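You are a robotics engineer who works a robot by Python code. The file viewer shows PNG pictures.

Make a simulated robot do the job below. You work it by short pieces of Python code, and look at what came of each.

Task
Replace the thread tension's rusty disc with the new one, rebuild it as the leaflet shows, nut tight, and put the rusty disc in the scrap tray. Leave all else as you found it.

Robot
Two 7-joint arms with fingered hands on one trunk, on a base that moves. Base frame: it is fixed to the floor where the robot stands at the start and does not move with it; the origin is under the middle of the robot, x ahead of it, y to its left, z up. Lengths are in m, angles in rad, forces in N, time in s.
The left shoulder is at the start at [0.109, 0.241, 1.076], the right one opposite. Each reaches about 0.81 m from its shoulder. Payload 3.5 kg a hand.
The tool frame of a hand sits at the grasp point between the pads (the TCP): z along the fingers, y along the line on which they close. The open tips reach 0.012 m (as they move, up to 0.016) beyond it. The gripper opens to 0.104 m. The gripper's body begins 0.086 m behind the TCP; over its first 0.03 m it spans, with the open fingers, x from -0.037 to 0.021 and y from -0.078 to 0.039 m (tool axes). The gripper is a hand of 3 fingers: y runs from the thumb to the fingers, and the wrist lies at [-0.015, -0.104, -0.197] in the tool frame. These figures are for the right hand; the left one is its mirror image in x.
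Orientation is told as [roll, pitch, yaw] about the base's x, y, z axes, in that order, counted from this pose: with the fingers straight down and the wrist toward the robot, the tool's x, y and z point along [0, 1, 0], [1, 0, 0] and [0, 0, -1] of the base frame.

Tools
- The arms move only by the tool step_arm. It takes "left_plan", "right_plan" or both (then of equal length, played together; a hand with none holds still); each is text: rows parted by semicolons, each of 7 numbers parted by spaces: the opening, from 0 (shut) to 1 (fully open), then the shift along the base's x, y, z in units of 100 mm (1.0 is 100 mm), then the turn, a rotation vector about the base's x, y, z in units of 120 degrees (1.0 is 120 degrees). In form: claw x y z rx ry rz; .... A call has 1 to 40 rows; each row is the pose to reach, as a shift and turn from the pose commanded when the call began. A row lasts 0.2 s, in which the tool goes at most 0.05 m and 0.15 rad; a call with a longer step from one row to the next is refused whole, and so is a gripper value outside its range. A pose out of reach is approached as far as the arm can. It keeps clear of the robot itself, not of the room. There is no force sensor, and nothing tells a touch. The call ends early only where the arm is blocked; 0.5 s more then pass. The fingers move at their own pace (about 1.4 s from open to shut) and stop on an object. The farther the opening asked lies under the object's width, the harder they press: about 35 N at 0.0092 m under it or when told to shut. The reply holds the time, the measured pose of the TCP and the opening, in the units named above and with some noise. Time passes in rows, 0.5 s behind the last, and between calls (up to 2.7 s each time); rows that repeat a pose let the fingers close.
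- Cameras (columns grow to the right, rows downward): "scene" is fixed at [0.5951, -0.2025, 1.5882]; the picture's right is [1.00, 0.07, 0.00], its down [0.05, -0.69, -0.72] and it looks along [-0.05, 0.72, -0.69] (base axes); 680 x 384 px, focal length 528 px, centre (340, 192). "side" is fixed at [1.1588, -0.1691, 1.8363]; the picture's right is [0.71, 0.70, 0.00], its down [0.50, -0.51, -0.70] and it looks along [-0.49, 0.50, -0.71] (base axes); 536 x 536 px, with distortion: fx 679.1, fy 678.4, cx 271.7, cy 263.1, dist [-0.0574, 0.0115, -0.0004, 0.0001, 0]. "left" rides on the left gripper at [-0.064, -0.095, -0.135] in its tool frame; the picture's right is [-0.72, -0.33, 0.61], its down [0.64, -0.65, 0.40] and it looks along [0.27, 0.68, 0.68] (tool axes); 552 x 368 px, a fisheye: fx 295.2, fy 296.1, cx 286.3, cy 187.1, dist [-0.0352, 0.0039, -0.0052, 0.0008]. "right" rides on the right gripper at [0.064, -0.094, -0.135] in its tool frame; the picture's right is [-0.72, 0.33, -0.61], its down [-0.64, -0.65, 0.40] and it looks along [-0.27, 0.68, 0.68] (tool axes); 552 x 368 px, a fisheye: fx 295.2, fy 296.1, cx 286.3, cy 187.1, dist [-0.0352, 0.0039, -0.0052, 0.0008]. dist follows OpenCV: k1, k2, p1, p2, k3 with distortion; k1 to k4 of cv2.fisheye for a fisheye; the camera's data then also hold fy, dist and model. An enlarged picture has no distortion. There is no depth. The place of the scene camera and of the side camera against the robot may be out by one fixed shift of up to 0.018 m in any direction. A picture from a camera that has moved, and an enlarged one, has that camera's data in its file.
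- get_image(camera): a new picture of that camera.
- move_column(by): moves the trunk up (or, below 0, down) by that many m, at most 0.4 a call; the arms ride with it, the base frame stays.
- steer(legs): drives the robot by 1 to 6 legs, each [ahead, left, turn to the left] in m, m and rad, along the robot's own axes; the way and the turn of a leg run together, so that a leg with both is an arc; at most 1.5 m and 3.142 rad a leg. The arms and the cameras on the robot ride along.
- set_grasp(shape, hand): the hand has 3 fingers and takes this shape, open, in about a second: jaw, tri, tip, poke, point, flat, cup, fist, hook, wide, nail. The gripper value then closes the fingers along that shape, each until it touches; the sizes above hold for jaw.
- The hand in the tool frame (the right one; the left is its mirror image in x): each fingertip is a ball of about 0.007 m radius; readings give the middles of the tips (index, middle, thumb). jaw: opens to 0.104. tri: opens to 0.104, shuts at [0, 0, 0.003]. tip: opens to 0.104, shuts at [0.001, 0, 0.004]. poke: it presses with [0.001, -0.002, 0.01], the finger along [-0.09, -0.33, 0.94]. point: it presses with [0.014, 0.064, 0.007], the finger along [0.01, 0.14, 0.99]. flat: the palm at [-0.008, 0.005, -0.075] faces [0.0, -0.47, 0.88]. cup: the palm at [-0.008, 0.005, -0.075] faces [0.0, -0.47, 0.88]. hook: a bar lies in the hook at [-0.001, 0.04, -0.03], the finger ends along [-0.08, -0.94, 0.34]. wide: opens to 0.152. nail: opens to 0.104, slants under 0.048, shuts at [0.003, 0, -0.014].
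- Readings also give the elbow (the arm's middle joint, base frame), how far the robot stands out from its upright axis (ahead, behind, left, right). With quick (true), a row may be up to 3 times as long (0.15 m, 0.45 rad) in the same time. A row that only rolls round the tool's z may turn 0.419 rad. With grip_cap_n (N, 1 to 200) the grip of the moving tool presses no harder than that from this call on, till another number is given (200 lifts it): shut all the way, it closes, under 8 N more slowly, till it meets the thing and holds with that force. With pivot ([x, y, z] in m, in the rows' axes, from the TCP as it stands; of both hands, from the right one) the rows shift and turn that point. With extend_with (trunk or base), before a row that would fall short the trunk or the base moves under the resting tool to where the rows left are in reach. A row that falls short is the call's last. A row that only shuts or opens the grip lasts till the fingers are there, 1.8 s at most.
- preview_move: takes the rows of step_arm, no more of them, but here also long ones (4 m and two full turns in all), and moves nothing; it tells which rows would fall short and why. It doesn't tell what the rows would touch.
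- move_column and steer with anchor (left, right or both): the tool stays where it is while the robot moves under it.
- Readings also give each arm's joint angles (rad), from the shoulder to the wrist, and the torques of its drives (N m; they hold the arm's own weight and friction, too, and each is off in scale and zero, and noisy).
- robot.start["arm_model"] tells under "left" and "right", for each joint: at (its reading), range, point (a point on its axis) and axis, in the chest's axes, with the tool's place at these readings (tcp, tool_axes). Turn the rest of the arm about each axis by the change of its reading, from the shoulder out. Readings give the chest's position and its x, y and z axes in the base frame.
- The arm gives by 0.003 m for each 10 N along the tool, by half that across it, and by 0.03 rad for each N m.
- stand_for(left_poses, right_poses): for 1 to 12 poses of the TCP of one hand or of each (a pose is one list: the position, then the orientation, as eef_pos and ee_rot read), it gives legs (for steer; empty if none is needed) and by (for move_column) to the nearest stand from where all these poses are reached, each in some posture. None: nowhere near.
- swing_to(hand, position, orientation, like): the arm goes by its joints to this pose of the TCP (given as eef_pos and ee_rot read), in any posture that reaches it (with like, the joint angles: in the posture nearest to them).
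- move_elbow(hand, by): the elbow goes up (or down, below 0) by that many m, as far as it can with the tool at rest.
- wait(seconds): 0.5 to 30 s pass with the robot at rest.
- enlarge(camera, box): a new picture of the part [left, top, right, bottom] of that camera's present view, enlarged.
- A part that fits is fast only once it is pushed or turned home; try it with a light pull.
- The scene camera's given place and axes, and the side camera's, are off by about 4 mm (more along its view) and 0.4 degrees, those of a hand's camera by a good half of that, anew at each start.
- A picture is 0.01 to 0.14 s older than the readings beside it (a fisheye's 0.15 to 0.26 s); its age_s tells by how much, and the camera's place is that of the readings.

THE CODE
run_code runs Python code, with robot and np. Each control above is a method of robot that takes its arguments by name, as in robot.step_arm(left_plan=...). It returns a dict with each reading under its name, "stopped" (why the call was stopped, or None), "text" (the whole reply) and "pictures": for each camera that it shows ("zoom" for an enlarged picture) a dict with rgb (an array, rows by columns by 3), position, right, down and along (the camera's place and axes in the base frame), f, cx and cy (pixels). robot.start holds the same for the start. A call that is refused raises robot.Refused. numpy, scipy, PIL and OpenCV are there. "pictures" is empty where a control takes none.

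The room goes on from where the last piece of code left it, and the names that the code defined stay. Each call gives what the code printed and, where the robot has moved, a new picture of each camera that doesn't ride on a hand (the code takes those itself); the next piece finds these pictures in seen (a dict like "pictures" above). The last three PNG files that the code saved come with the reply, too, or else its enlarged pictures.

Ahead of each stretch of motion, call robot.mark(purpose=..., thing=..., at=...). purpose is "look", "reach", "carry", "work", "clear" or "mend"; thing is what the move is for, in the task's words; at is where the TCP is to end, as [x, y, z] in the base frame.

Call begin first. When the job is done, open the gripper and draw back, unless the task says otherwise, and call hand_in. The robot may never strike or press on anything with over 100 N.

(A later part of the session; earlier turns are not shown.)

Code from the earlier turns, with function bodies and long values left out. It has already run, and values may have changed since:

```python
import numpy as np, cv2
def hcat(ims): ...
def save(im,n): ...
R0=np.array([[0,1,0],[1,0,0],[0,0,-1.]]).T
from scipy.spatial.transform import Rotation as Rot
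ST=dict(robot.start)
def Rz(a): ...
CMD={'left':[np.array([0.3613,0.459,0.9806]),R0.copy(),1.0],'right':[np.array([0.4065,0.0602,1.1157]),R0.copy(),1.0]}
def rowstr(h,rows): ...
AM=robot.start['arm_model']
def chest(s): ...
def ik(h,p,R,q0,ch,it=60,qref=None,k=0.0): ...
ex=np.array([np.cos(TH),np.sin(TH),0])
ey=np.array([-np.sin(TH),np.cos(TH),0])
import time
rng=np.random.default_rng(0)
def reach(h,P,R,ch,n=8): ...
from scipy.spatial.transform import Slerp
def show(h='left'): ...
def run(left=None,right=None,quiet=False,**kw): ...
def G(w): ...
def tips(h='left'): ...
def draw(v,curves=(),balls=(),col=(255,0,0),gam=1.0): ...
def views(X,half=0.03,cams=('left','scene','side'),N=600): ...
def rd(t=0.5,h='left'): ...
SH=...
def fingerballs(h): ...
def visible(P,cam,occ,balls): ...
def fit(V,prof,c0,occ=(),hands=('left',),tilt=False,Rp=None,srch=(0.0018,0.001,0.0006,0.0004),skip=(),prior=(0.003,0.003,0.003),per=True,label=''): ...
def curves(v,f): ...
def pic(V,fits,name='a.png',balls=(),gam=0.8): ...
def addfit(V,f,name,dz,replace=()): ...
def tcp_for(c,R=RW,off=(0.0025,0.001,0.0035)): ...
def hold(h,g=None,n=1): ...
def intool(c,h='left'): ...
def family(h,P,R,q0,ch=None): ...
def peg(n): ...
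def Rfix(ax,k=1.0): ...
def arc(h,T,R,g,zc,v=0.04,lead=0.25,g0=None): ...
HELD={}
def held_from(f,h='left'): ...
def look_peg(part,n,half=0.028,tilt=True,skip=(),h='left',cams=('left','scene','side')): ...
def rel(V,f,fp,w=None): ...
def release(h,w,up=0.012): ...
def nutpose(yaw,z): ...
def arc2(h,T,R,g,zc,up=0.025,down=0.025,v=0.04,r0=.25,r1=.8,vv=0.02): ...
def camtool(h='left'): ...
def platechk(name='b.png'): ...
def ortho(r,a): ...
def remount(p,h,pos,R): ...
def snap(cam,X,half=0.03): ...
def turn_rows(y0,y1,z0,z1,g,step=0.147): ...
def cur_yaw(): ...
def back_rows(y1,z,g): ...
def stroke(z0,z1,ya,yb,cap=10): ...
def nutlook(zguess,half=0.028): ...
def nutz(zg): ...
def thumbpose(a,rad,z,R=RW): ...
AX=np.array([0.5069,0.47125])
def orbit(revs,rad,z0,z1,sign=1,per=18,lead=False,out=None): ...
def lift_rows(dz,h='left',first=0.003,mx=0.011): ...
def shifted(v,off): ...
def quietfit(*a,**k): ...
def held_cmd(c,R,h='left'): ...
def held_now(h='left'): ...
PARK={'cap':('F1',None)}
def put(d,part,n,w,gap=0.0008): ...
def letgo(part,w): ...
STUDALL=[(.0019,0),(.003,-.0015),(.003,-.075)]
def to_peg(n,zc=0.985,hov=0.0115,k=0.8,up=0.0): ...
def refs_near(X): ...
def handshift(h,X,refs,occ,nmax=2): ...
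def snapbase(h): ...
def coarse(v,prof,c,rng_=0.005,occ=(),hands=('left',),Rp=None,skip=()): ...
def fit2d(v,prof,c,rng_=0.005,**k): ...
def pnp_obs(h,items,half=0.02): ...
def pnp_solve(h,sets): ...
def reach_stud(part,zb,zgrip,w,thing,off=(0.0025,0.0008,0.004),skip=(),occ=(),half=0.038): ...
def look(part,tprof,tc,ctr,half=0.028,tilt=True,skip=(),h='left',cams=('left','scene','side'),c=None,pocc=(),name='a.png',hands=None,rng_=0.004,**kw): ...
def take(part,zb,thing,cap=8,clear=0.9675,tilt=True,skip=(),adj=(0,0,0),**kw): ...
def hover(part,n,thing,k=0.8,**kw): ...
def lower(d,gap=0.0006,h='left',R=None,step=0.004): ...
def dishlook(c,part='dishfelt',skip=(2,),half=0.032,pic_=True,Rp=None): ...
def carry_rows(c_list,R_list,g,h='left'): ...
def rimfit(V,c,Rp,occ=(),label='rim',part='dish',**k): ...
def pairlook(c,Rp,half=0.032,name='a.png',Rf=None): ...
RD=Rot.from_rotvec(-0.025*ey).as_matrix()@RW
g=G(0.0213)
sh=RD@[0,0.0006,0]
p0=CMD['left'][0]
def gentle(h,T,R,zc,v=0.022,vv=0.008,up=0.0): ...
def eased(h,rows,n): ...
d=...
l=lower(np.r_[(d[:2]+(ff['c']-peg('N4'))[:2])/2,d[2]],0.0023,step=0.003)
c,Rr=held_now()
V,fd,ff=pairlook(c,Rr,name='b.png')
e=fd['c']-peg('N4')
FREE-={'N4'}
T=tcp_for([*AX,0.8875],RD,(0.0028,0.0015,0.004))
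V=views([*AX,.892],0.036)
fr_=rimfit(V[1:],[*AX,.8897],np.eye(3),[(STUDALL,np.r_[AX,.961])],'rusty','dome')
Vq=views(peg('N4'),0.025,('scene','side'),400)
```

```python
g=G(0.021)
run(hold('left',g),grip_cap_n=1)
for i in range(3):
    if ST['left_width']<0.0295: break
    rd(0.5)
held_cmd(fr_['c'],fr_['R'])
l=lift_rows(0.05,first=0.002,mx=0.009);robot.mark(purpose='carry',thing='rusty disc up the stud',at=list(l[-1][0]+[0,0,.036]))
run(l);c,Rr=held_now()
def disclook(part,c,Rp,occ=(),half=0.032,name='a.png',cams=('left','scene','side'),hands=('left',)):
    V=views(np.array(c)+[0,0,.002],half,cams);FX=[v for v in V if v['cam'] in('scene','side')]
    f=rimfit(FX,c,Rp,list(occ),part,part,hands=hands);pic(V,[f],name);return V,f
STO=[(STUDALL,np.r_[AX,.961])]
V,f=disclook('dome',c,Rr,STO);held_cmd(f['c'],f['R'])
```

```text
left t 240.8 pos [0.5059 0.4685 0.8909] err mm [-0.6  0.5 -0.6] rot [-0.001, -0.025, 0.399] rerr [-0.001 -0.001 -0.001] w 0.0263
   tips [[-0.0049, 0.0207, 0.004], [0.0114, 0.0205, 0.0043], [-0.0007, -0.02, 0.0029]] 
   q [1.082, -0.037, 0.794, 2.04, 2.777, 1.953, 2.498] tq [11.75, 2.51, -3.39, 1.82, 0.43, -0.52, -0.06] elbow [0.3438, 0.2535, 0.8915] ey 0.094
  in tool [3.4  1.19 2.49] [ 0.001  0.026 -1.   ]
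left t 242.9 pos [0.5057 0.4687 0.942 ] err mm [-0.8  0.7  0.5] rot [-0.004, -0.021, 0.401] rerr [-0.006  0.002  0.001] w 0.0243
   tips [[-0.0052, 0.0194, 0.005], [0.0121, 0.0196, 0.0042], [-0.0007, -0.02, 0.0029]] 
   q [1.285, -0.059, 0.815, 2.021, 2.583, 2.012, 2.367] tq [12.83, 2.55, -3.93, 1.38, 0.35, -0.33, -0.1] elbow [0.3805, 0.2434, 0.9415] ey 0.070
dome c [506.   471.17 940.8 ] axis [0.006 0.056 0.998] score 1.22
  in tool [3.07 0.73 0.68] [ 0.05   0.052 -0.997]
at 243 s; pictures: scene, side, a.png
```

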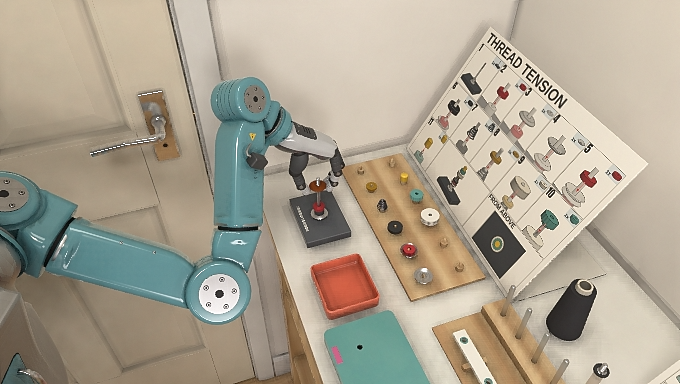

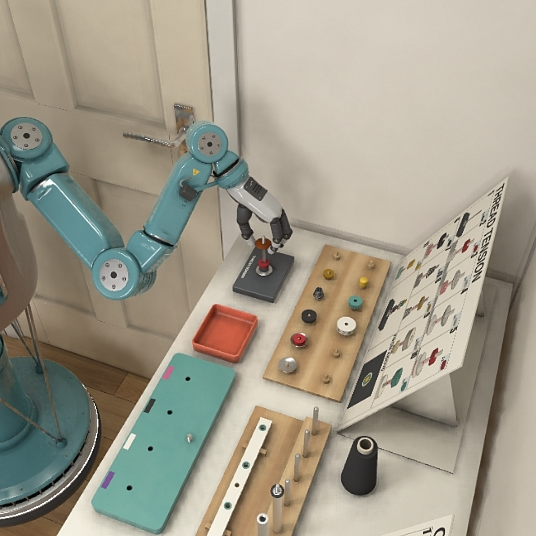

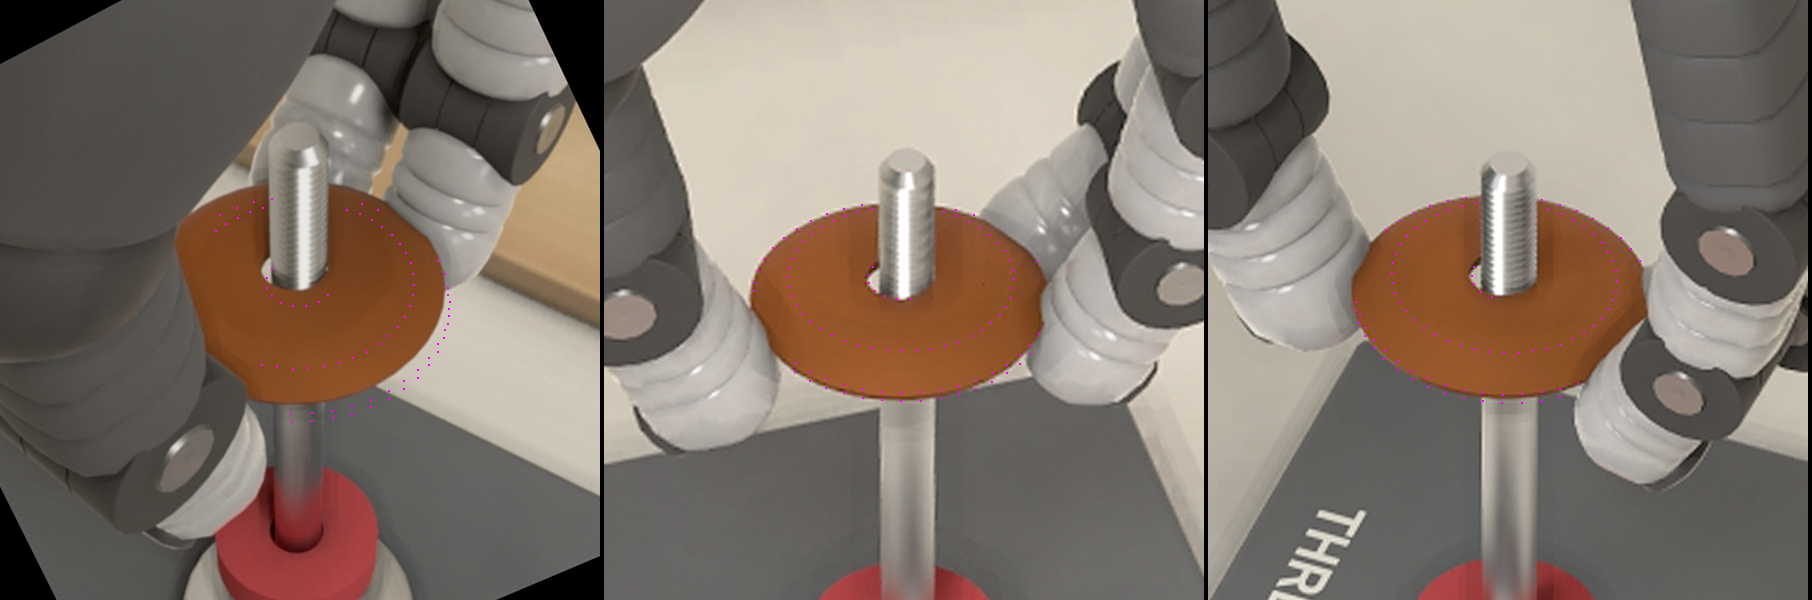

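```python
TRc=np.array([0.563,0.3155,0.865]);Vt=views(TRc,0.075,('scene','side'))
def rect(c,a,b,z,n=25):
    t=np.linspace(-1,1,n)[:,None];c=np.r_[c[:2],z]
    return np.vstack([c+a*ex+t*b*ey,c-a*ex+t*b*ey,c+b*ey+t*a*ex,c-b*ey+t*a*ex])
save(hcat([draw(v,[rect(TRc,.043,.048,.875),rect(TRc,.04,.045,.854)],col=(0,0,255)) for v in Vt]),'a.png')
for yaw in(0,0.1,.2):
    Rt_=Rz(yaw-.4)@RD;print(yaw,robot.preview_move(left_plan=rowstr('left',[([*AX,.98],RD,g),([.563,.3155,.93],Rt_,g),([.563,.3155,.869],Rt_,g)]))['text'][:120])
    F=family('left',[.563,.3155,.869],Rt_,ST['left_joint angles']);print([a[1][3].round(3) for a in (min(F,key=lambda a:a[1][3][2]),max(F,key=lambda a:a[1][3][2]))] if F else None)
```

```text
0 every row is in reach
left fingertips at the last pose, as now bent (base frame): [[0.583, 0.31, 0.866], [0.582, 0.327, 
[array([0.324, 0.169, 0.875]), array([0.33 , 0.149, 0.89 ])]
0.1 every row is in reach
left fingertips at the last pose, as now bent (base frame): [[0.584, 0.312, 0.866], [0.581, 0.328,
[array([0.316, 0.179, 0.863]), array([0.325, 0.144, 0.887])]
0.2 every row is in reach
left fingertips at the last pose, as now bent (base frame): [[0.584, 0.314, 0.866], [0.579, 0.33, 
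[array([0.309, 0.194, 0.853]), array([0.319, 0.148, 0.878])]
at 243 s; pictures: scene, side, a.png
```

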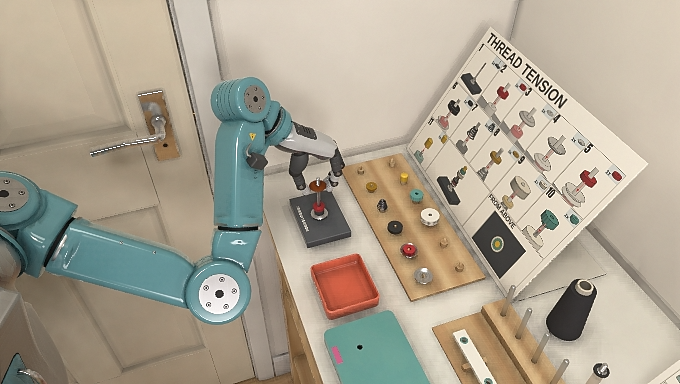

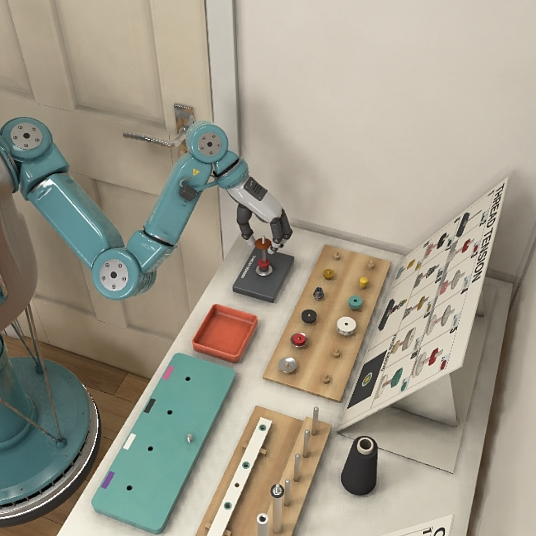

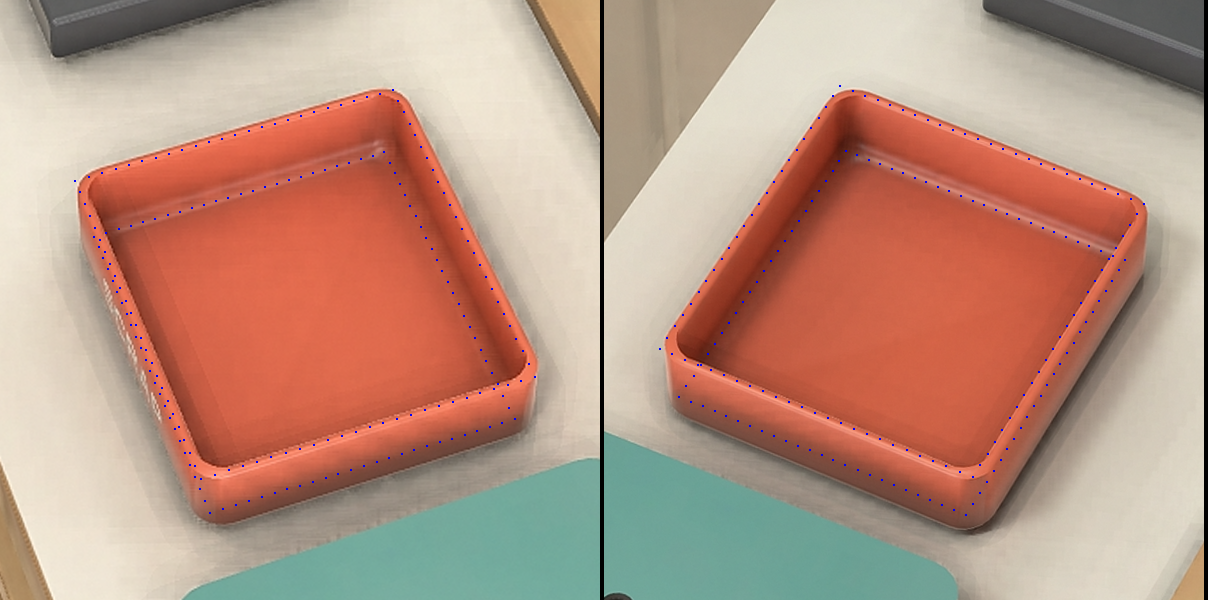

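```python
Rt_=Rz(-0.4)@RD;T=np.array([0.5640,0.3145,0.8715]);p0=CMD['left'][0]
robot.mark(purpose='carry',thing='rusty disc into the scrap tray',at=list(T))
up_=[(p0+[0,0,z],RD,g) for z in(.004,.011,.019,.027,.034,.039)]
sv_=CMD['left'];CMD['left']=list(up_[-1]);tr=eased('left',arc2('left',T,Rt_,g,up_[-1][0][2]+.002,up=0.0,down=0.045,v=0.02,vv=0.008),17);CMD['left']=sv_
print(np.round([a[0] for a in tr[::2]],3))
run(up_+tr)
Vt=views(TRc,0.06);save(hcat([v['rgb'] for v in Vt]),'a.png')
```

```text
[[0.507 0.466 0.981]
 [0.511 0.456 0.982]
 [0.52  0.432 0.982]
 [0.534 0.394 0.982]
 [0.552 0.348 0.975]
 [0.562 0.321 0.937]
 [0.564 0.315 0.898]
 [0.564 0.314 0.878]
 [0.564 0.314 0.872]]
left t 247.7 pos [0.5644 0.3152 0.8715] err mm [0.4 0.7 0. ] rot [-0.001, -0.023, 0.003] rerr [-0.001  0.002  0.003] w 0.0195
   tips [[-0.0055, 0.0172, 0.004], [0.0113, 0.0176, 0.0042], [-0.0007, -0.0179, 0.0026]] 
   q [0.984, -0.269, 0.538, 2.019, 2.862, 1.922, 2.503] tq [11.84, -0.6, -2.6, 2.22, 0.54, -0.66, -0.08] elbow [0.3257, 0.1747, 0.8715] ey 0.029
at 248 s; pictures: scene, side, a.png
```

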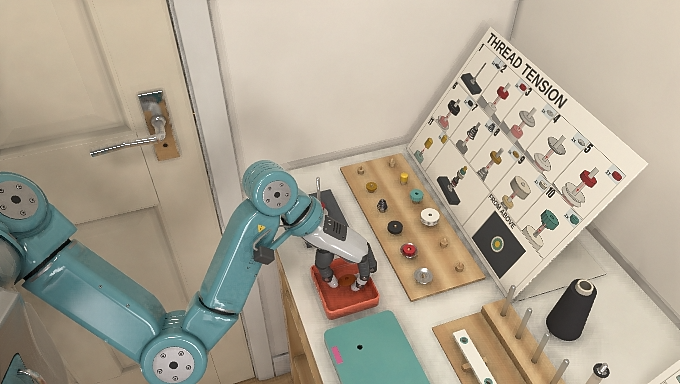

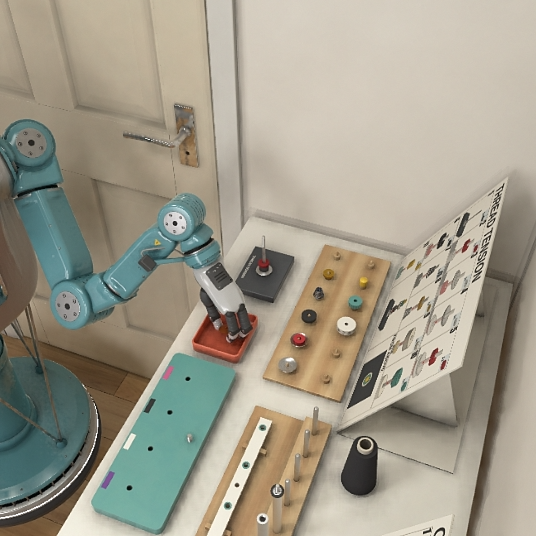

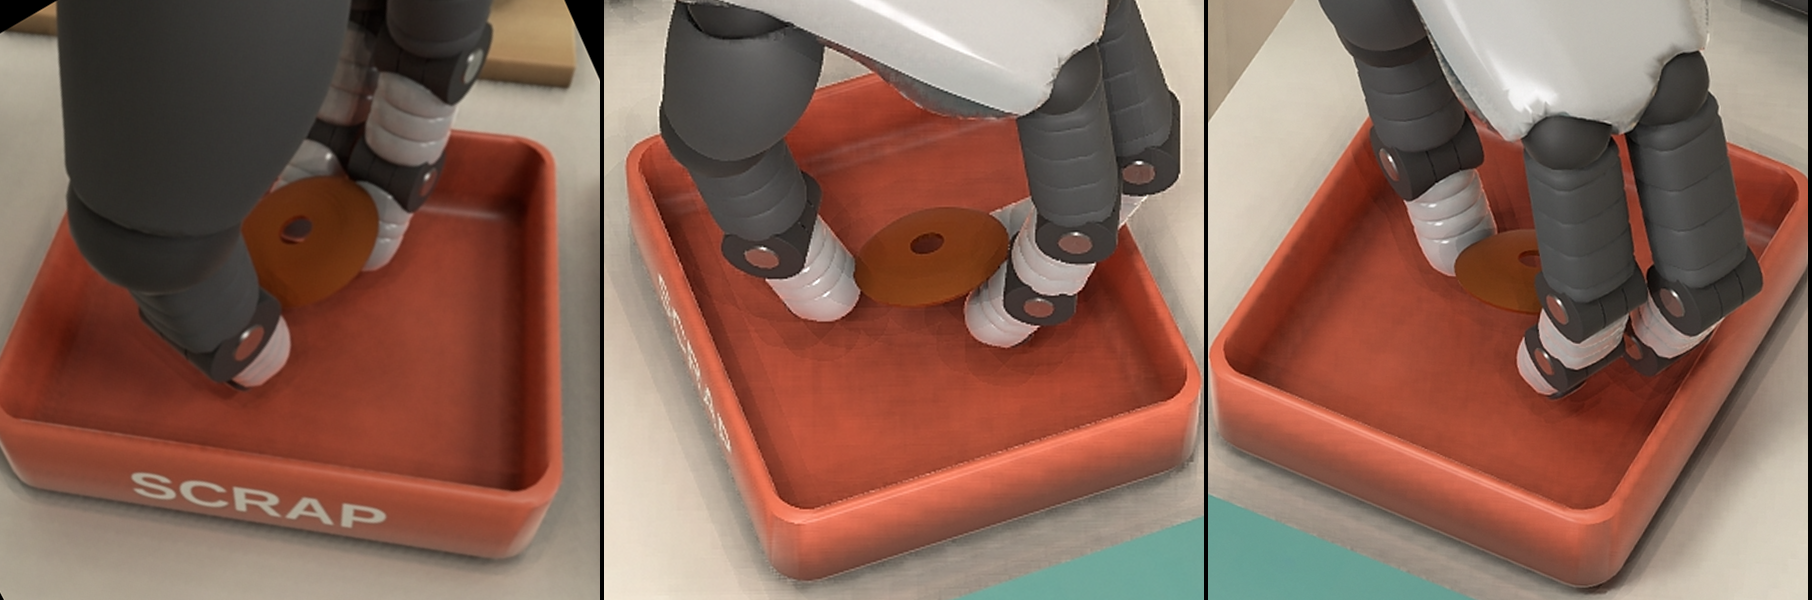

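```python
robot.mark(purpose='clear',thing='rusty disc in the scrap tray',at=list(CMD['left'][0]))
run(hold('left',G(0.035)),grip_cap_n=8,quiet=True)
def Rright(phi,roll):
    """horizontal approach along phi; roll 0 = thumb on top"""
    z=np.array([np.cos(phi),np.sin(phi),0]);y=np.array([0,0,-1.]);R=np.stack([np.cross(y,z),y,z],1)
    return Rot.from_rotvec(z*roll).as_matrix()@R
ch=chest(ST);res=[]
for H in[(0.5,0.25,1.0),(0.55,0.25,1.0),(0.5,0.2,1.0),(0.55,0.2,1.0),(0.55,0.3,1.0),(0.5,0.3,1.0),(.55,.25,1.06),(.55,.15,1.0),(.6,.2,1.0)]:
  for phi in(0.8,1.1,1.4):
    yl=phi-np.pi/2+0.2
    F=family('left',H,Rz(yl)@R0,[1.5,-.2,1,1.9,2.3,1.8,1.8])
    for sg in(1,-1):
        q=np.array(ST['right_joint angles']);ok=True;mm=9
        q,e,pts=ik('right',np.array(H),Rright(phi,0),q,ch,150,k=.3);q0=q.copy()
        for a in np.linspace(0,np.pi,16):
            q,e,pts=ik('right',np.array(H),Rright(phi,sg*a),q,ch,25,k=.3)
            if e>1e-3: ok=False;break
        if ok and F: print(H,phi,sg,len(F),F[0][1][3].round(2),q0.round(2),q.round(2),pts[3].round(2))
```

```text
at 249 s; pictures: scene, side
```

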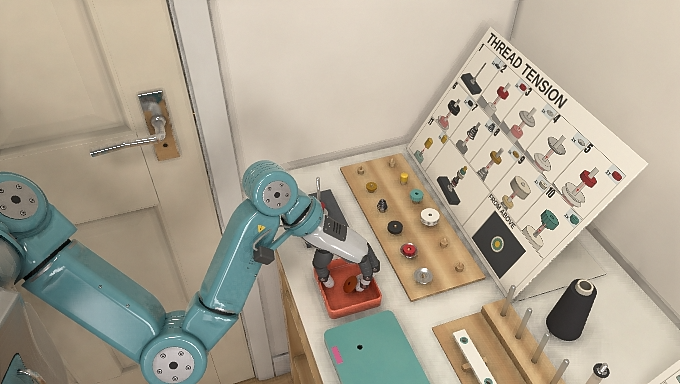

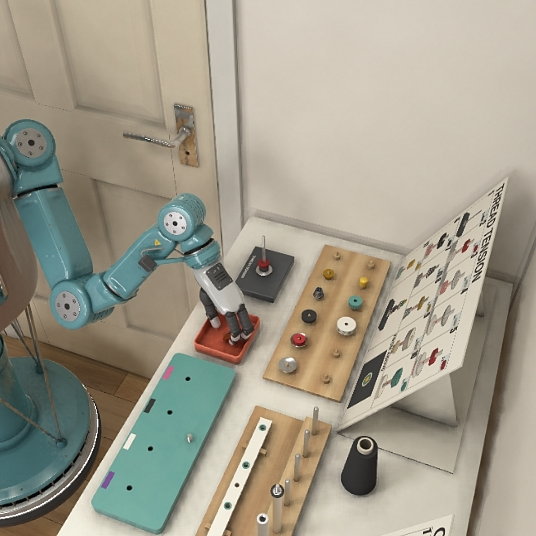

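```python
show();Vt=views(TRc,0.07);save(hcat([draw(v,[rect(TRc,.043,.048,.875)],tips(),col=(0,0,255)) for v in Vt]),'a.png')
```

```text
left t 248.7 pos [0.5643 0.3151 0.8715] err mm [0.3 0.6 0. ] rot [-0.001, -0.023, 0.001] rerr [-0.001  0.002  0.001] w 0.0329
   tips [[-0.0062, 0.0256, 0.0036], [0.0111, 0.0237, 0.0041], [0.0009, -0.0251, 0.0033]] 
   q [0.984, -0.269, 0.539, 2.019, 2.862, 1.922, 2.503] tq [11.94, -0.25, -2.98, 2.17, 0.47, -0.62, -0.1] elbow [0.3244, 0.1724, 0.8779] ey 0.028
at 249 s; pictures: a.png
```

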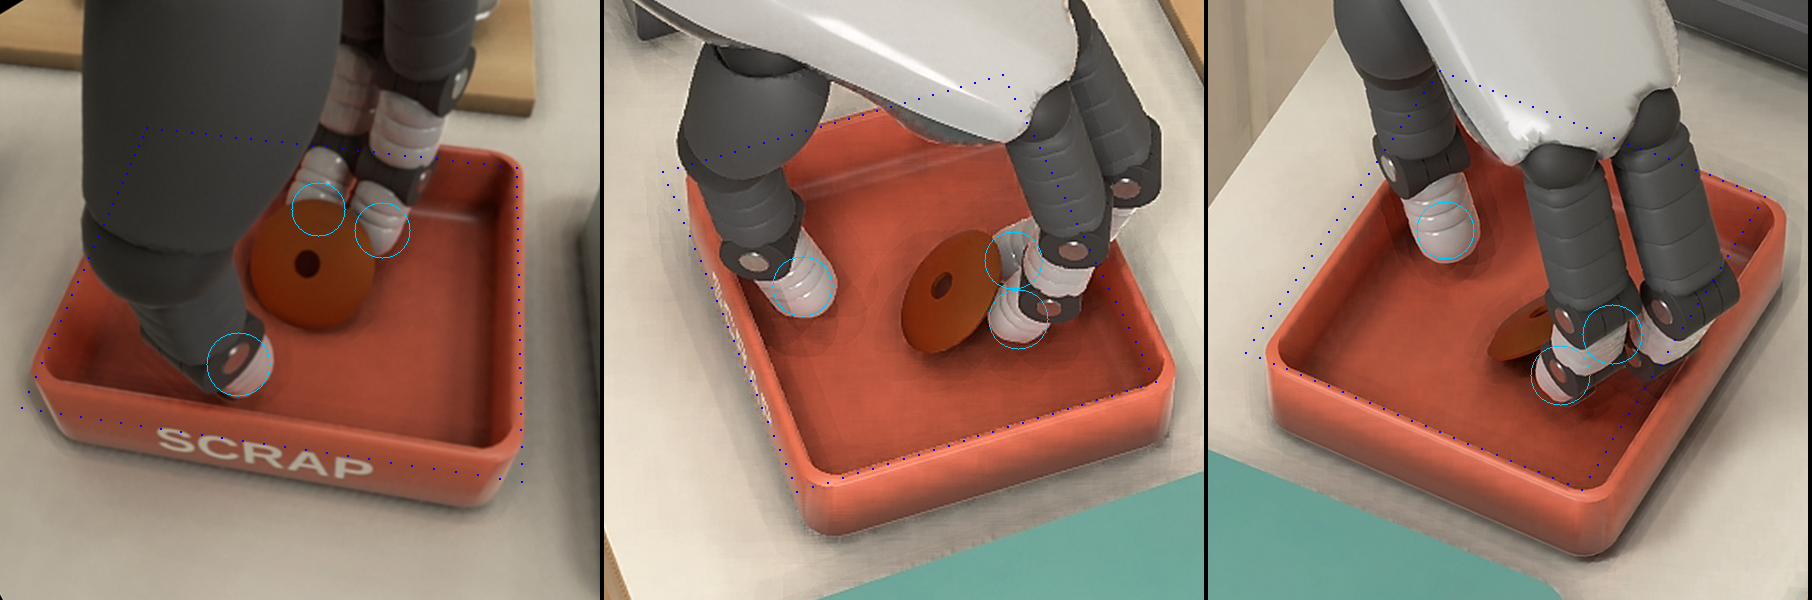

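```python
lo,hi=AM['right']['range'].T
for H in[(0.5,0.25,1.0),(0.55,0.25,1.0),(0.5,0.2,1.0),(0.55,0.3,1.0),(0.5,0.3,1.0),(0.45,0.3,1.0),(.5,.25,1.06),(.55,.2,1.0)]:
  for phi in(0.8,1.1,1.4):
    yl=phi-np.pi/2+0.2;lr=reach('left',H,Rz(yl)@R0,ch,3);F=family('left',H,Rz(yl)@R0,[1.9,-.3,1.4,2.1,2.0,1.8,1.5])
    out=[]
    for t in range(10):
        q,e,pts=ik('right',np.array(H),Rright(phi,0),lo+(hi-lo)*rng.uniform(.15,.85,7),ch,60,k=.3)
        if e>1e-3: continue
        rg=[]
        for sg in(1,-1):
            qq=q.copy();a=0
            while a<3.3:
                q2,e,pts=ik('right',np.array(H),Rright(phi,sg*(a+.2)),qq,ch,15)
                if e>1e-3 or np.abs(q2-qq).max()>.8:break
                qq=q2;a+=.2
            rg.append(round(a,1))
        out.append((max(rg),rg,q.round(1).tolist()))
    out.sort(key=lambda a:-a[0]);print(H,phi,'left',len(F),'right',out[:1])
```

```text
(0.5, 0.25, 1.0) 0.8 left 0 right [(3.4, [3.4, 0.8], [1.4, -0.3, -1.2, 1.7, -2.7, 1.5, 0.8])]
(0.5, 0.25, 1.0) 1.1 left 0 right [(3.4, [3.4, 2.2], [1.3, -0.2, -1.0, 1.7, 0.6, -1.4, -2.8])]
(0.5, 0.25, 1.0) 1.4 left 0 right [(3.4, [3.4, 1.0], [2.0, 0.0, -1.7, 1.5, -1.6, 0.6, 0.2])]
(0.55, 0.25, 1.0) 0.8 left 0 right [(3.4, [3.4, 1.0], [1.4, -0.3, -1.1, 1.5, -2.7, 1.4, 0.7])]
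(0.55, 0.25, 1.0) 1.1 left 0 right [(3.4, [3.4, 2.4], [2.1, -0.1, -1.8, 1.5, 1.3, -0.5, -2.4])]
(0.55, 0.25, 1.0) 1.4 left 0 right [(3.4, [0.6, 3.4], [1.3, -0.3, -0.7, 1.3, 0.9, -1.4, 2.8])]
(0.5, 0.2, 1.0) 0.8 left 0 right [(3.4, [3.4, 1.8], [2.8, -0.3, -2.2, 1.9, 0.8, -0.4, -1.0])]
(0.5, 0.2, 1.0) 1.1 left 0 right [(3.4, [3.4, 1.4], [1.5, 0.0, -1.2, 1.8, -2.3, 1.2, 0.6])]
(0.5, 0.2, 1.0) 1.4 left 0 right [(3.4, [3.4, 0.8], [1.4, 0.0, -1.0, 1.7, -2.0, 1.2, 0.0])]
(0.55, 0.3, 1.0) 0.8 left 0 right [(3.4, [3.4, 0], [2.2, -0.4, -1.8, 1.3, 1.1, -0.8, -1.9])]
(0.55, 0.3, 1.0) 1.1 left 0 right [(2.6, [2.6, 1.6], [2.2, -0.3, -1.9, 1.3, 1.5, -0.4, -2.4])]
(0.55, 0.3, 1.0) 1.4 left 0 right [(2.2, [0.6, 2.2], [1.5, -0.3, -0.9, 1.1, 1.1, -1.1, 2.9])]
(0.5, 0.3, 1.0) 0.8 left 0 right [(3.4, [3.4, 0], [1.7, -0.4, -1.4, 1.4, -2.5, 1.3, 1.0])]
(0.5, 0.3, 1.0) 1.1 left 0 right [(3.4, [3.4, 1.0], [1.8, -0.2, -1.4, 1.5, -2.2, 1.0, 0.7])]
(0.5, 0.3, 1.0) 1.4 left 0 right [(3.4, [3.4, 0.2], [2.2, -0.2, -1.9, 1.3, -1.1, 0.3, 0.0])]
(0.45, 0.3, 1.0) 0.8 left 0 right []
(0.45, 0.3, 1.0) 1.1 left 0 right [(3.4, [3.4, 0.6], [1.9, -0.2, -1.6, 1.6, -2.2, 0.9, 1.0])]
(0.45, 0.3, 1.0) 1.4 left 0 right [(3.4, [3.4, 2.4], [1.8, -0.1, -1.5, 1.5, 1.2, -0.8, -2.7])]
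(0.5, 0.25, 1.06) 0.8 left 0 right [(3.4, [3.4, 0.8], [2.7, -0.3, -2.0, 1.6, 1.4, -0.5, -1.6])]
(0.5, 0.25, 1.06) 1.1 left 0 right [(3.4, [3.4, 1.6], [1.7, -0.1, -1.2, 1.6, -2.2, 1.2, 0.6])]
(0.5, 0.25, 1.06) 1.4 left 0 right [(3.4, [3.4, 1.2], [1.4, -0.3, -0.7, 1.5, -2.2, 1.5, -0.1])]
(0.55, 0.2, 1.0) 0.8 left 0 right [(3.4, [3.4, 1.6], [1.3, -0.2, -1.0, 1.7, -2.7, 1.5, 0.6])]
(0.55, 0.2, 1.0) 1.1 left 0 right [(3.4, [3.4, 1.4], [1.3, -0.1, -0.9, 1.7, -2.4, 1.4, 0.2])]
(0.55, 0.2, 1.0) 1.4 left 0 right [(3.4, [0.6, 3.4], [1.2, -0.3, -0.5, 1.5, 0.8, -1.6, 2.7])]
at 249 s; pictures: none, as the robot has not moved
```

```python
def segd(a,b,c,d):
    t=np.linspace(0,1,12)[:,None];P=a+t*(b-a);Q=c+t*(d-c);return np.linalg.norm(P[:,None]-Q[None],axis=2).min()
def left_fam(H,yl,ch=ch):
    for q0 in([1.9,-.3,1.4,2.0,2.0,1.8,1.5],[1.5,-.2,1.0,1.7,2.4,1.7,1.9],[2.3,-.2,1.9,1.9,1.7,1.5,1.3]):
        F=family('left',H,Rz(yl)@R0,q0,ch)
        if F: return F
    return []
cands=[]
t0=time.time()
for x in(.5,.55,.6,.65):
 for y in(.2,.25,.3,.35):
  for z in(.98,1.04,1.1):
   for phi in(.7,1.0,1.3):
    H=np.array([x,y,z]);F=left_fam(H,phi-1.41)
    if len(F)<3: continue
    best=None
    for q0 in([1.7,-.1,-1.3,1.6,-2.2,1.1,.6],[2.3,0,-1.9,1.4,-1.5,.5,.5],[1.3,-.2,-1,1.5,-2.5,1.4,.6]):
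        q,e,pts=ik('right',H,Rright(phi,0),q0,ch,60,k=.3)
        if e>1e-3: continue
        mind=9;j4=9;ok=True
        for a in np.linspace(0,np.pi,14):
            q,e,pts=ik('right',H,Rright(phi,a),q,ch,20)
            if e>1e-3: ok=False;break
            mind=min(mind,min(min(segd(L[1][3],L[1][5],pts[3],pts[5]),segd(L[1][3],L[1][5],pts[5],H-0.09*Rright(phi,a)[:,2]),segd(L[1][1],L[1][3],pts[3],pts[5])) for L in (min(F,key=lambda a:a[1][3][2]),)));j4=min(j4,q[3])
        if ok: best=(mind,j4);break
    if best: L=min(F,key=lambda a:a[1][3][2]);print((x,y,z),phi,'nL',len(F),'clear %.3f j4 %.2f'%best,'L elbow',L[1][3].round(2))
print(time.time()-t0)
```

```text
(0.5, 0.3, 0.98) 1.0 nL 5 clear 0.196 j4 1.19 L elbow [0.28 0.15 1.31]
(0.55, 0.25, 0.98) 0.7 nL 4 clear 0.181 j4 1.25 L elbow [0.3  0.15 1.29]
(0.55, 0.25, 1.04) 0.7 nL 5 clear 0.163 j4 1.39 L elbow [0.28 0.15 1.31]
(0.55, 0.25, 1.1) 0.7 nL 4 clear 0.139 j4 1.37 L elbow [0.27 0.15 1.32]
(0.55, 0.3, 0.98) 1.0 nL 8 clear 0.189 j4 0.91 L elbow [0.31 0.15 1.29]
(0.55, 0.3, 1.04) 1.0 nL 7 clear 0.177 j4 1.04 L elbow [0.28 0.15 1.31]
(0.55, 0.3, 1.1) 1.0 nL 5 clear 0.161 j4 1.06 L elbow [0.27 0.15 1.32]
(0.6, 0.2, 1.1) 0.7 nL 3 clear 0.163 j4 1.40 L elbow [0.28 0.15 1.31]
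(0.6, 0.25, 0.98) 0.7 nL 7 clear 0.168 j4 1.02 L elbow [0.33 0.15 1.26]
(0.6, 0.25, 1.04) 0.7 nL 8 clear 0.147 j4 1.17 L elbow [0.32 0.15 1.27]
(0.6, 0.25, 1.1) 0.7 nL 11 clear 0.122 j4 1.17 L elbow [0.32 0.15 1.28]
(0.6, 0.25, 1.1) 1.0 nL 5 clear 0.189 j4 0.93 L elbow [0.28 0.15 1.31]
(0.6, 0.3, 1.04) 1.0 nL 12 clear 0.168 j4 0.59 L elbow [0.32 0.15 1.27]
(0.6, 0.3, 1.1) 1.0 nL 15 clear 0.150 j4 0.61 L elbow [0.32 0.15 1.28]
(0.65, 0.2, 0.98) 0.7 nL 3 clear 0.183 j4 0.98 L elbow [0.34 0.15 1.25]
(0.65, 0.2, 1.04) 0.7 nL 6 clear 0.167 j4 1.14 L elbow [0.33 0.15 1.26]
(0.65, 0.2, 1.1) 0.7 nL 10 clear 0.148 j4 1.16 L elbow [0.33 0.15 1.26]
(0.65, 0.2, 1.1) 1.0 nL 3 clear 0.206 j4 0.67 L elbow [0.3  0.15 1.29]
(0.65, 0.25, 0.98) 0.7 nL 3 clear 0.081 j4 0.64 L elbow [0.4  0.16 1.05]
(0.65, 0.25, 1.04) 0.7 nL 5 clear 0.083 j4 0.87 L elbow [0.4  0.16 1.1 ]
(0.65, 0.25, 1.1) 0.7 nL 37 clear 0.095 j4 0.88 L elbow [0.4  0.18 1.15]
9.17968487739563
at 249 s; pictures: none, as the robot has not moved
```

```python
def tiltR(phi,tau): return Rot.from_rotvec(tau*np.array([-np.sin(phi),np.cos(phi),0])).as_matrix()
def RLh(phi,tau): return tiltR(phi,tau)@Rz(phi-1.41)@R0
def RRh(phi,tau,roll): return tiltR(phi,tau)@Rright(phi,roll)
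print(RRh(1.2,.4,0)[:,2],RLh(1.2,.4)[:,2])
def fam2(H,R):
    for q0 in([1.4,-.2,.9,1.9,2.4,1.7,2.0],[1.7,-.2,1.2,1.9,2.2,1.8,1.6]):
        F=family('left',H,R,q0,ch)
        if F: return F
    return []
t0=time.time();out=[]
for x in(.52,.58,.64):
 for y in(.15,.2,.25,.3):
  for z in(.94,.99):
   for phi in(.9,1.15,1.4):
    for tau in(.35,.6):
     H=np.array([x,y,z]);F=fam2(H,RLh(phi,tau))
     if len(F)<4: continue
     L=min(F,key=lambda a:a[1][3][2])
     if L[1][3][2]>1.2: continue
     for q0 in([1.7,-.1,-1.3,1.6,-2.2,1.1,.0],[2.3,0,-1.9,1.4,-1.5,.5,-.3]):
        q,e,pts=ik('right',H,RRh(phi,tau,0),q0,ch,60,k=.3)
        if e>1e-3: continue
        mind=9;j4=9;ok=True
        for a in np.linspace(0,np.pi,12):
            R=RRh(phi,tau,a);q,e,pts=ik('right',H,R,q,ch,20,k=.1)
            if e>1e-3: ok=False;break
            mind=min(mind,segd(L[1][3],L[1][5],pts[3],pts[5]),segd(L[1][3],L[1][5],pts[5],H-0.09*R[:,2]),segd(L[1][1],L[1][3],pts[3],pts[5]));j4=min(j4,q[3])
        if ok: out.append((mind,(x,y,z),phi,tau,len(F),j4,L[1][3].round(2),pts[5].round(2)));break
out.sort(key=lambda a:-a[0])
for o in out[:25]: print('%.3f'%o[0],*o[1:5],'j4 %.2f'%o[5],o[6],o[7])
print(len(out),time.time()-t0)
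```

```text
[ 0.33375359  0.85846485 -0.38941834] [-0.14110876 -0.36295312 -0.92106099]
0.110 (0.58, 0.2, 0.99) 0.9 0.6 15 j4 0.80 [0.37 0.15 1.19] [0.45 0.02 1.02]
0.107 (0.58, 0.2, 0.94) 0.9 0.6 14 j4 0.88 [0.38 0.15 1.17] [0.45 0.02 0.97]
2 6.813016414642334
at 249 s; pictures: none, as the robot has not moved
```

```python
import re
def prev(left=None,right=None):
    n=max(len(left or []),len(right or []));a={}
    for h,rows in(('left',left),('right',right)):
        if rows: a[h+'_plan']=rowstr(h,list(rows)+[rows[-1]]*(n-len(rows)))
    t=robot.preview_move(**a)['text'];return ' | '.join(x[:170] for x in t.split('\n') if 'fingertips' not in x)
N5=peg('N5')
pl,Rl,_=CMD['left']
for y5 in(0.2,0.0,-0.3,-0.6):
    R5=Rz(y5-.4)@RD;print(y5,prev([(pl+[0,0,.05],Rl,.35),(N5+[0,0,.05],R5,.35),(N5+[0,0,.004],R5,.35)]))
R5=Rz(-.4)@RD
def seq(H,phi,tau,via=None):
    H=np.array(H);L=[(pl+[0,0,.05],Rl,.35),(N5+[0,0,.05],R5,.35),(N5+[0,0,.004],R5,.35),(N5+[0,0,.05],R5,.25)]
    if via is not None: L+=[(np.array(via),RLh(phi,tau),.25)]
    L+=[(H,RLh(phi,tau),.25)];n=len(L);a=RRh(phi,tau,0)[:,2];pr,Rr_,_=CMD['right']
    Rm=Slerp([0,1],Rot.from_matrix(np.array([Rr_,RRh(phi,tau,np.pi)])))(.5).as_matrix()
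    Rr=[(pr,Rr_,.2)]*(n-1)+[((pr+H-.1*a)/2,Rm,.2),(H-.08*a,RRh(phi,tau,np.pi),.2),(H-.012*a,RRh(phi,tau,np.pi),.2)]+[(H-.012*a,RRh(phi,tau,r),.2) for r in np.linspace(np.pi,0,7)[1:]]
    return L,Rr
t0=time.time()
for H,phi,tau in[((.6,.25,1.0),.7,0),((.55,.25,1.02),.7,0),((.6,.2,1.0),.5,0),((.58,.2,.99),.9,.5),((.6,.25,1.0),.9,.3),((.65,.2,1.02),.6,.2),((.55,.3,1.02),1.0,0)]:
    print(H,phi,tau,prev(*seq(H,phi,tau,[.6,.38,1.0])))
print(time.time()-t0,ST['clock'])
```

```text
0.2 every row is in reach
0.0 every row is in reach
-0.3 every row is in reach
-0.6 every row is in reach
(0.6, 0.25, 1.0) 0.7 0 right hand would fall short: row 6, 7, 8, 9, 10, 11, 12, 13, 14 (row 6: joint 4 at its end (1 is at the shoulder); short by 0.065 m and 0.314 rad; another posture of the 
(0.55, 0.25, 1.02) 0.7 0 right hand would fall short: row 6, 7, 8, 9, 10, 11, 12, 13, 14 (row 6: joint 4 at its end (1 is at the shoulder); short by 0.074 m and 0.367 rad; another posture of the 
(0.6, 0.2, 1.0) 0.5 0 right hand would fall short: row 6, 7, 8, 9, 10, 11, 12, 13, 14 (row 6: joint 4 at its end (1 is at the shoulder); short by 0.067 m and 0.332 rad; another posture of the 
(0.58, 0.2, 0.99) 0.9 0.5 right hand would fall short: row 7, 8, 9, 13, 14 (row 7: joint 5 at its end (1 is at the shoulder); short by 0.075 m and 0.279 rad; another posture of the arm reaches the
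(0.6, 0.25, 1.0) 0.9 0.3 right hand would fall short: row 7, 8, 9, 10, 11, 12, 13, 14 (row 7: joint 5 at its end (1 is at the shoulder); short by 0.141 m and 0.541 rad; another posture of the arm
(0.65, 0.2, 1.02) 0.6 0.2 right hand would fall short: row 7, 8, 9, 10, 11, 12, 13, 14 (row 7: joint 5 at its end (1 is at the shoulder); short by 0.13 m and 0.506 rad; another posture of the arm 
(0.55, 0.3, 1.02) 1.0 0 right hand would fall short: row 6, 7, 8, 9, 10, 11, 12, 13, 14 (row 6: joint 4 at its end (1 is at the shoulder); short by 0.067 m and 0.314 rad; another posture of the 
9.110666036605835 248.7
at 249 s; pictures: scene, side
```

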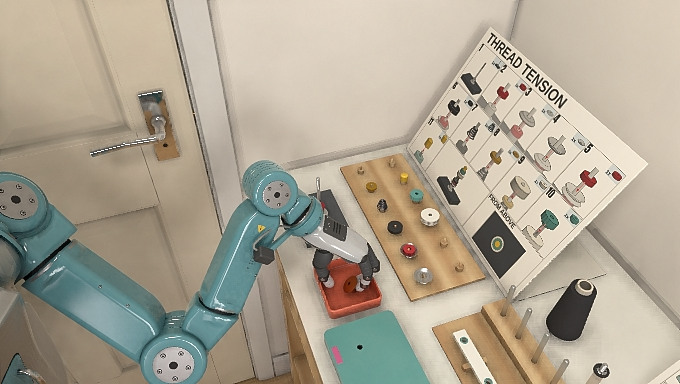

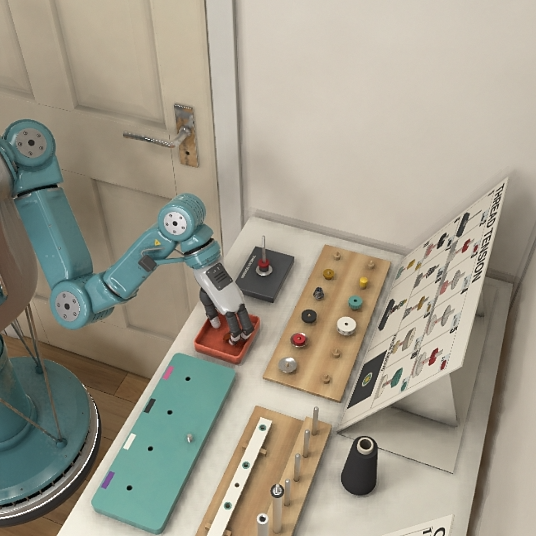

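```python
import inspect
r=robot.get_image(camera='scene'); from PIL import Image
Image.fromarray(r['pictures']['scene']['rgb']).resize((1360,768)).save('a.png')
r=robot.get_image(camera='side'); Image.fromarray(r['pictures']['side']['rgb']).resize((1072,1072)).save('b.png')
print(r['text'])
print(robot.start['arm_model'])
```

```text
taken
{'left': {'at': array([ 2.30802, -0.14957,  1.48789,  2.28237,  1.65318,  1.71828,
        1.02172]), 'range': array([[-1.15192,  2.96706],
       [-0.40143,  2.56563],
       [-2.56563,  2.56563],
       [ 0.03491,  2.51327],
       [-2.86234,  2.86234],
       [-2.00713,  2.00713],
       [-3.00197,  3.00197]]), 'point': array([[0.02  , 0.1735, 0.    ],
       [0.02  , 0.2405, 0.    ],
       [0.0862, 0.227 , 0.0601],
       [0.2423, 0.2239, 0.2051],
       [0.2204, 0.3143, 0.1948],
       [0.1377, 0.474 , 0.1357],
       [0.1806, 0.474 , 0.1014]]), 'axis': array([[ 0.        , -1.        ,  0.        ],
       [-0.67228945,  0.        ,  0.74028838],
       [-0.73199493,  0.14909897, -0.6647954 ],
       [-0.67908144, -0.08189776,  0.72948006],
       [ 0.43688792, -0.84367667,  0.31199137],
       [-0.53200852, -0.52210836, -0.66661068],
       [-0.78159023,  0.        ,  0.6237922 ]]), 'slides': array([0., 0., 0., 0., 0., 0., 0.]), 'tcp': array([ 0.2879,  0.4589, -0.0293]), 'tool_axes': array([[ 0.000e+00,  1.000e+00, -1.000e-04],
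       [ 9.686e-01,  1.000e-04,  2.488e-01],
       [ 2.488e-01, -1.000e-04, -9.686e-01]])}, 'right': {'at': array([ 2.31029, -0.00489, -1.17024,  1.74219, -1.66836,  1.98968,
       -1.4474 ]), 'range': array([[-1.15192,  2.96706],
       [-0.40143,  2.56563],
       [-2.56563,  2.56563],
       [ 0.03491,  2.51327],
       [-2.86234,  2.86234],
       [-2.00713,  2.00713],
       [-3.00197,  3.00197]]), 'point': array([[ 0.02  , -0.1735,  0.    ],
       [ 0.02  , -0.2405,  0.    ],
       [ 0.0869, -0.2401,  0.061 ],
       [ 0.2352, -0.2126,  0.2114],
       [ 0.2202, -0.1272,  0.2467],
       [ 0.1467,  0.0445,  0.2781],
       [ 0.1897,  0.0445,  0.2438]]), 'axis': array([[ 0.00000000e+00, -1.00000000e+00,  0.00000000e+00],
       [ 6.73911238e-01,  0.00000000e+00, -7.38812320e-01],
       [ 7.38803450e-01,  4.90002288e-03,  6.73903147e-01],
       [-6.19197149e-01, -3.89898205e-01,  6.81596861e-01],
       [-3.88206930e-01,  9.06516181e-01,  1.65902961e-01],
       [-6.19032624e-01, -1.23206493e-01, -7.75640877e-01],
       [ 7.81590226e-01,  9.99987495e-05, -6.23792200e-01]]), 'slides': array([0., 0., 0., 0., 0., 0., 0.]), 'tcp': array([0.297 , 0.0596, 0.113 ]), 'tool_axes': array([[-1.000e-04,  1.000e+00, -1.000e-04],
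       [ 9.686e-01,  1.000e-04,  2.488e-01],
       [ 2.488e-01,  0.000e+00, -9.686e-01]])}}
at 249 s; pictures: a.png, b.png
```

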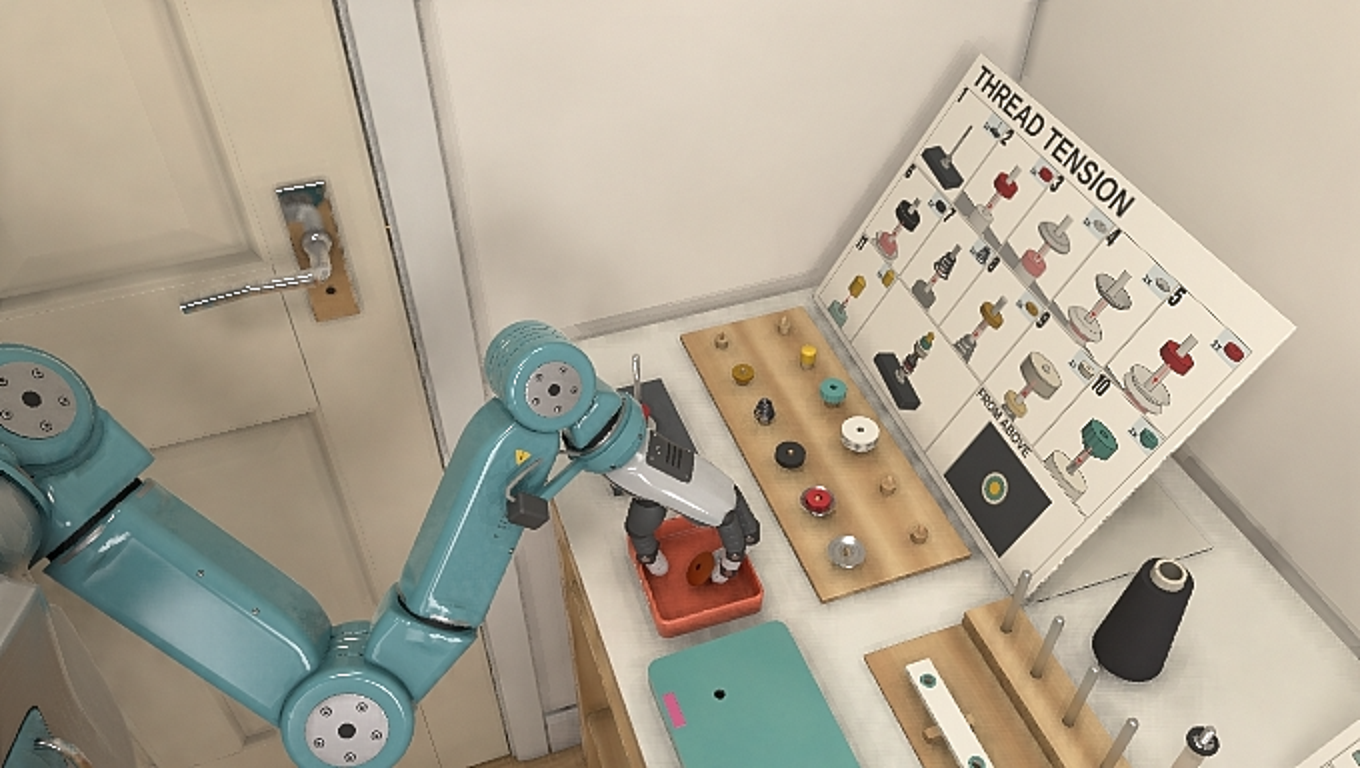

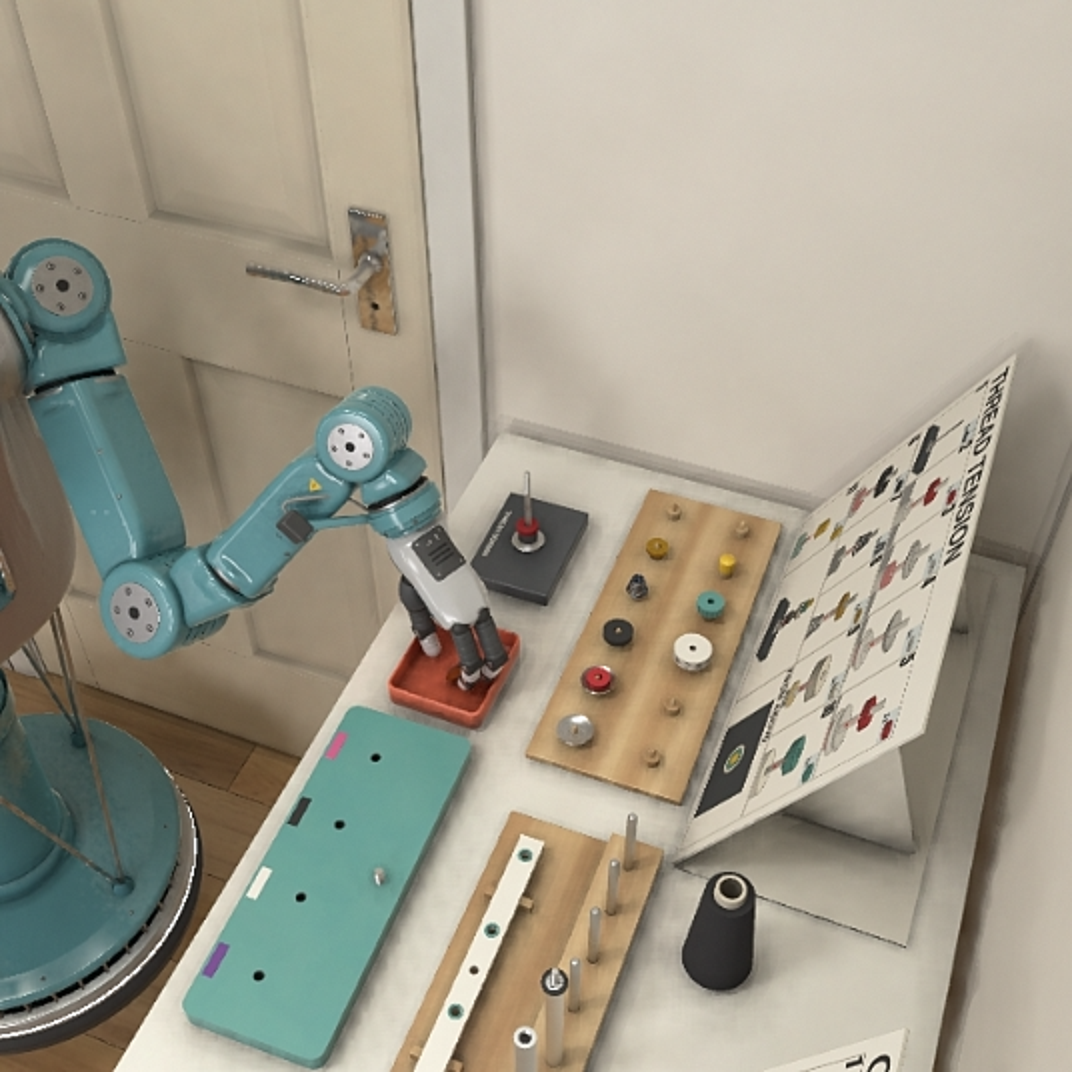

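```python
print({k:np.round(np.array(v)*1000,2).tolist() for k,v in SH.items()})
```

```text
{'cap': [[3.7, 14.2], [7.5, 11.8], [7.5, 0.0]], 'nut': [[3.4, 13.0], [12.7, 13.0], [12.7, 4.0], [7.0, 4.0], [7.0, 0.0]], 'dial': [[3.4, 10.8], [17.0, 10.8], [17.0, 0.0]], 'brass': [[3.5, 4.0], [11.0, 4.0], [11.0, 0.0]], 'black': [[3.5, 6.6], [14.0, 6.6], [14.0, 0.0]], 'felt': [[3.5, 6.0], [10.7, 6.0], [10.7, 0.0]], 'flange': [[16.0, 3.6], [16.0, 0.0]], 'peg': [[1.3, 7.8], [2.5, 4.0], [2.5, 0.0], [6.9, 0.0], [6.9, -9.2]], 'spring': [[6.2, 15.1], [10.3, 1.0]], 'dish': [[15.8, 3.6], [15.8, 2.3], [11.6, 0.0]], 'dishfelt': [[3.5, 6.7], [10.7, 6.7], [10.7, 3.6], [15.8, 3.6], [15.8, 2.3], [11.6, 0.0]], 'dome': [[3.5, 3.7], [12.0, 3.7], [15.8, 1.2], [15.8, 0.0]]}
at 249 s; pictures: none, as the robot has not moved
```

```python
def enl(cam,box):
    return robot.enlarge(camera=cam,box=box)['pictures']['zoom']
a=enl('scene',[490,95,600,205]);b=enl('scene',[395,235,445,295]);c=enl('side',[265,320,320,385])
Image.fromarray(a['rgb']).save('a.png');Image.fromarray(b['rgb']).save('b.png');Image.fromarray(c['rgb']).save('c.png')
print(a['rgb'].shape)
```

```text
(384, 680, 3)
at 249 s; pictures: a.png, b.png, c.png
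```

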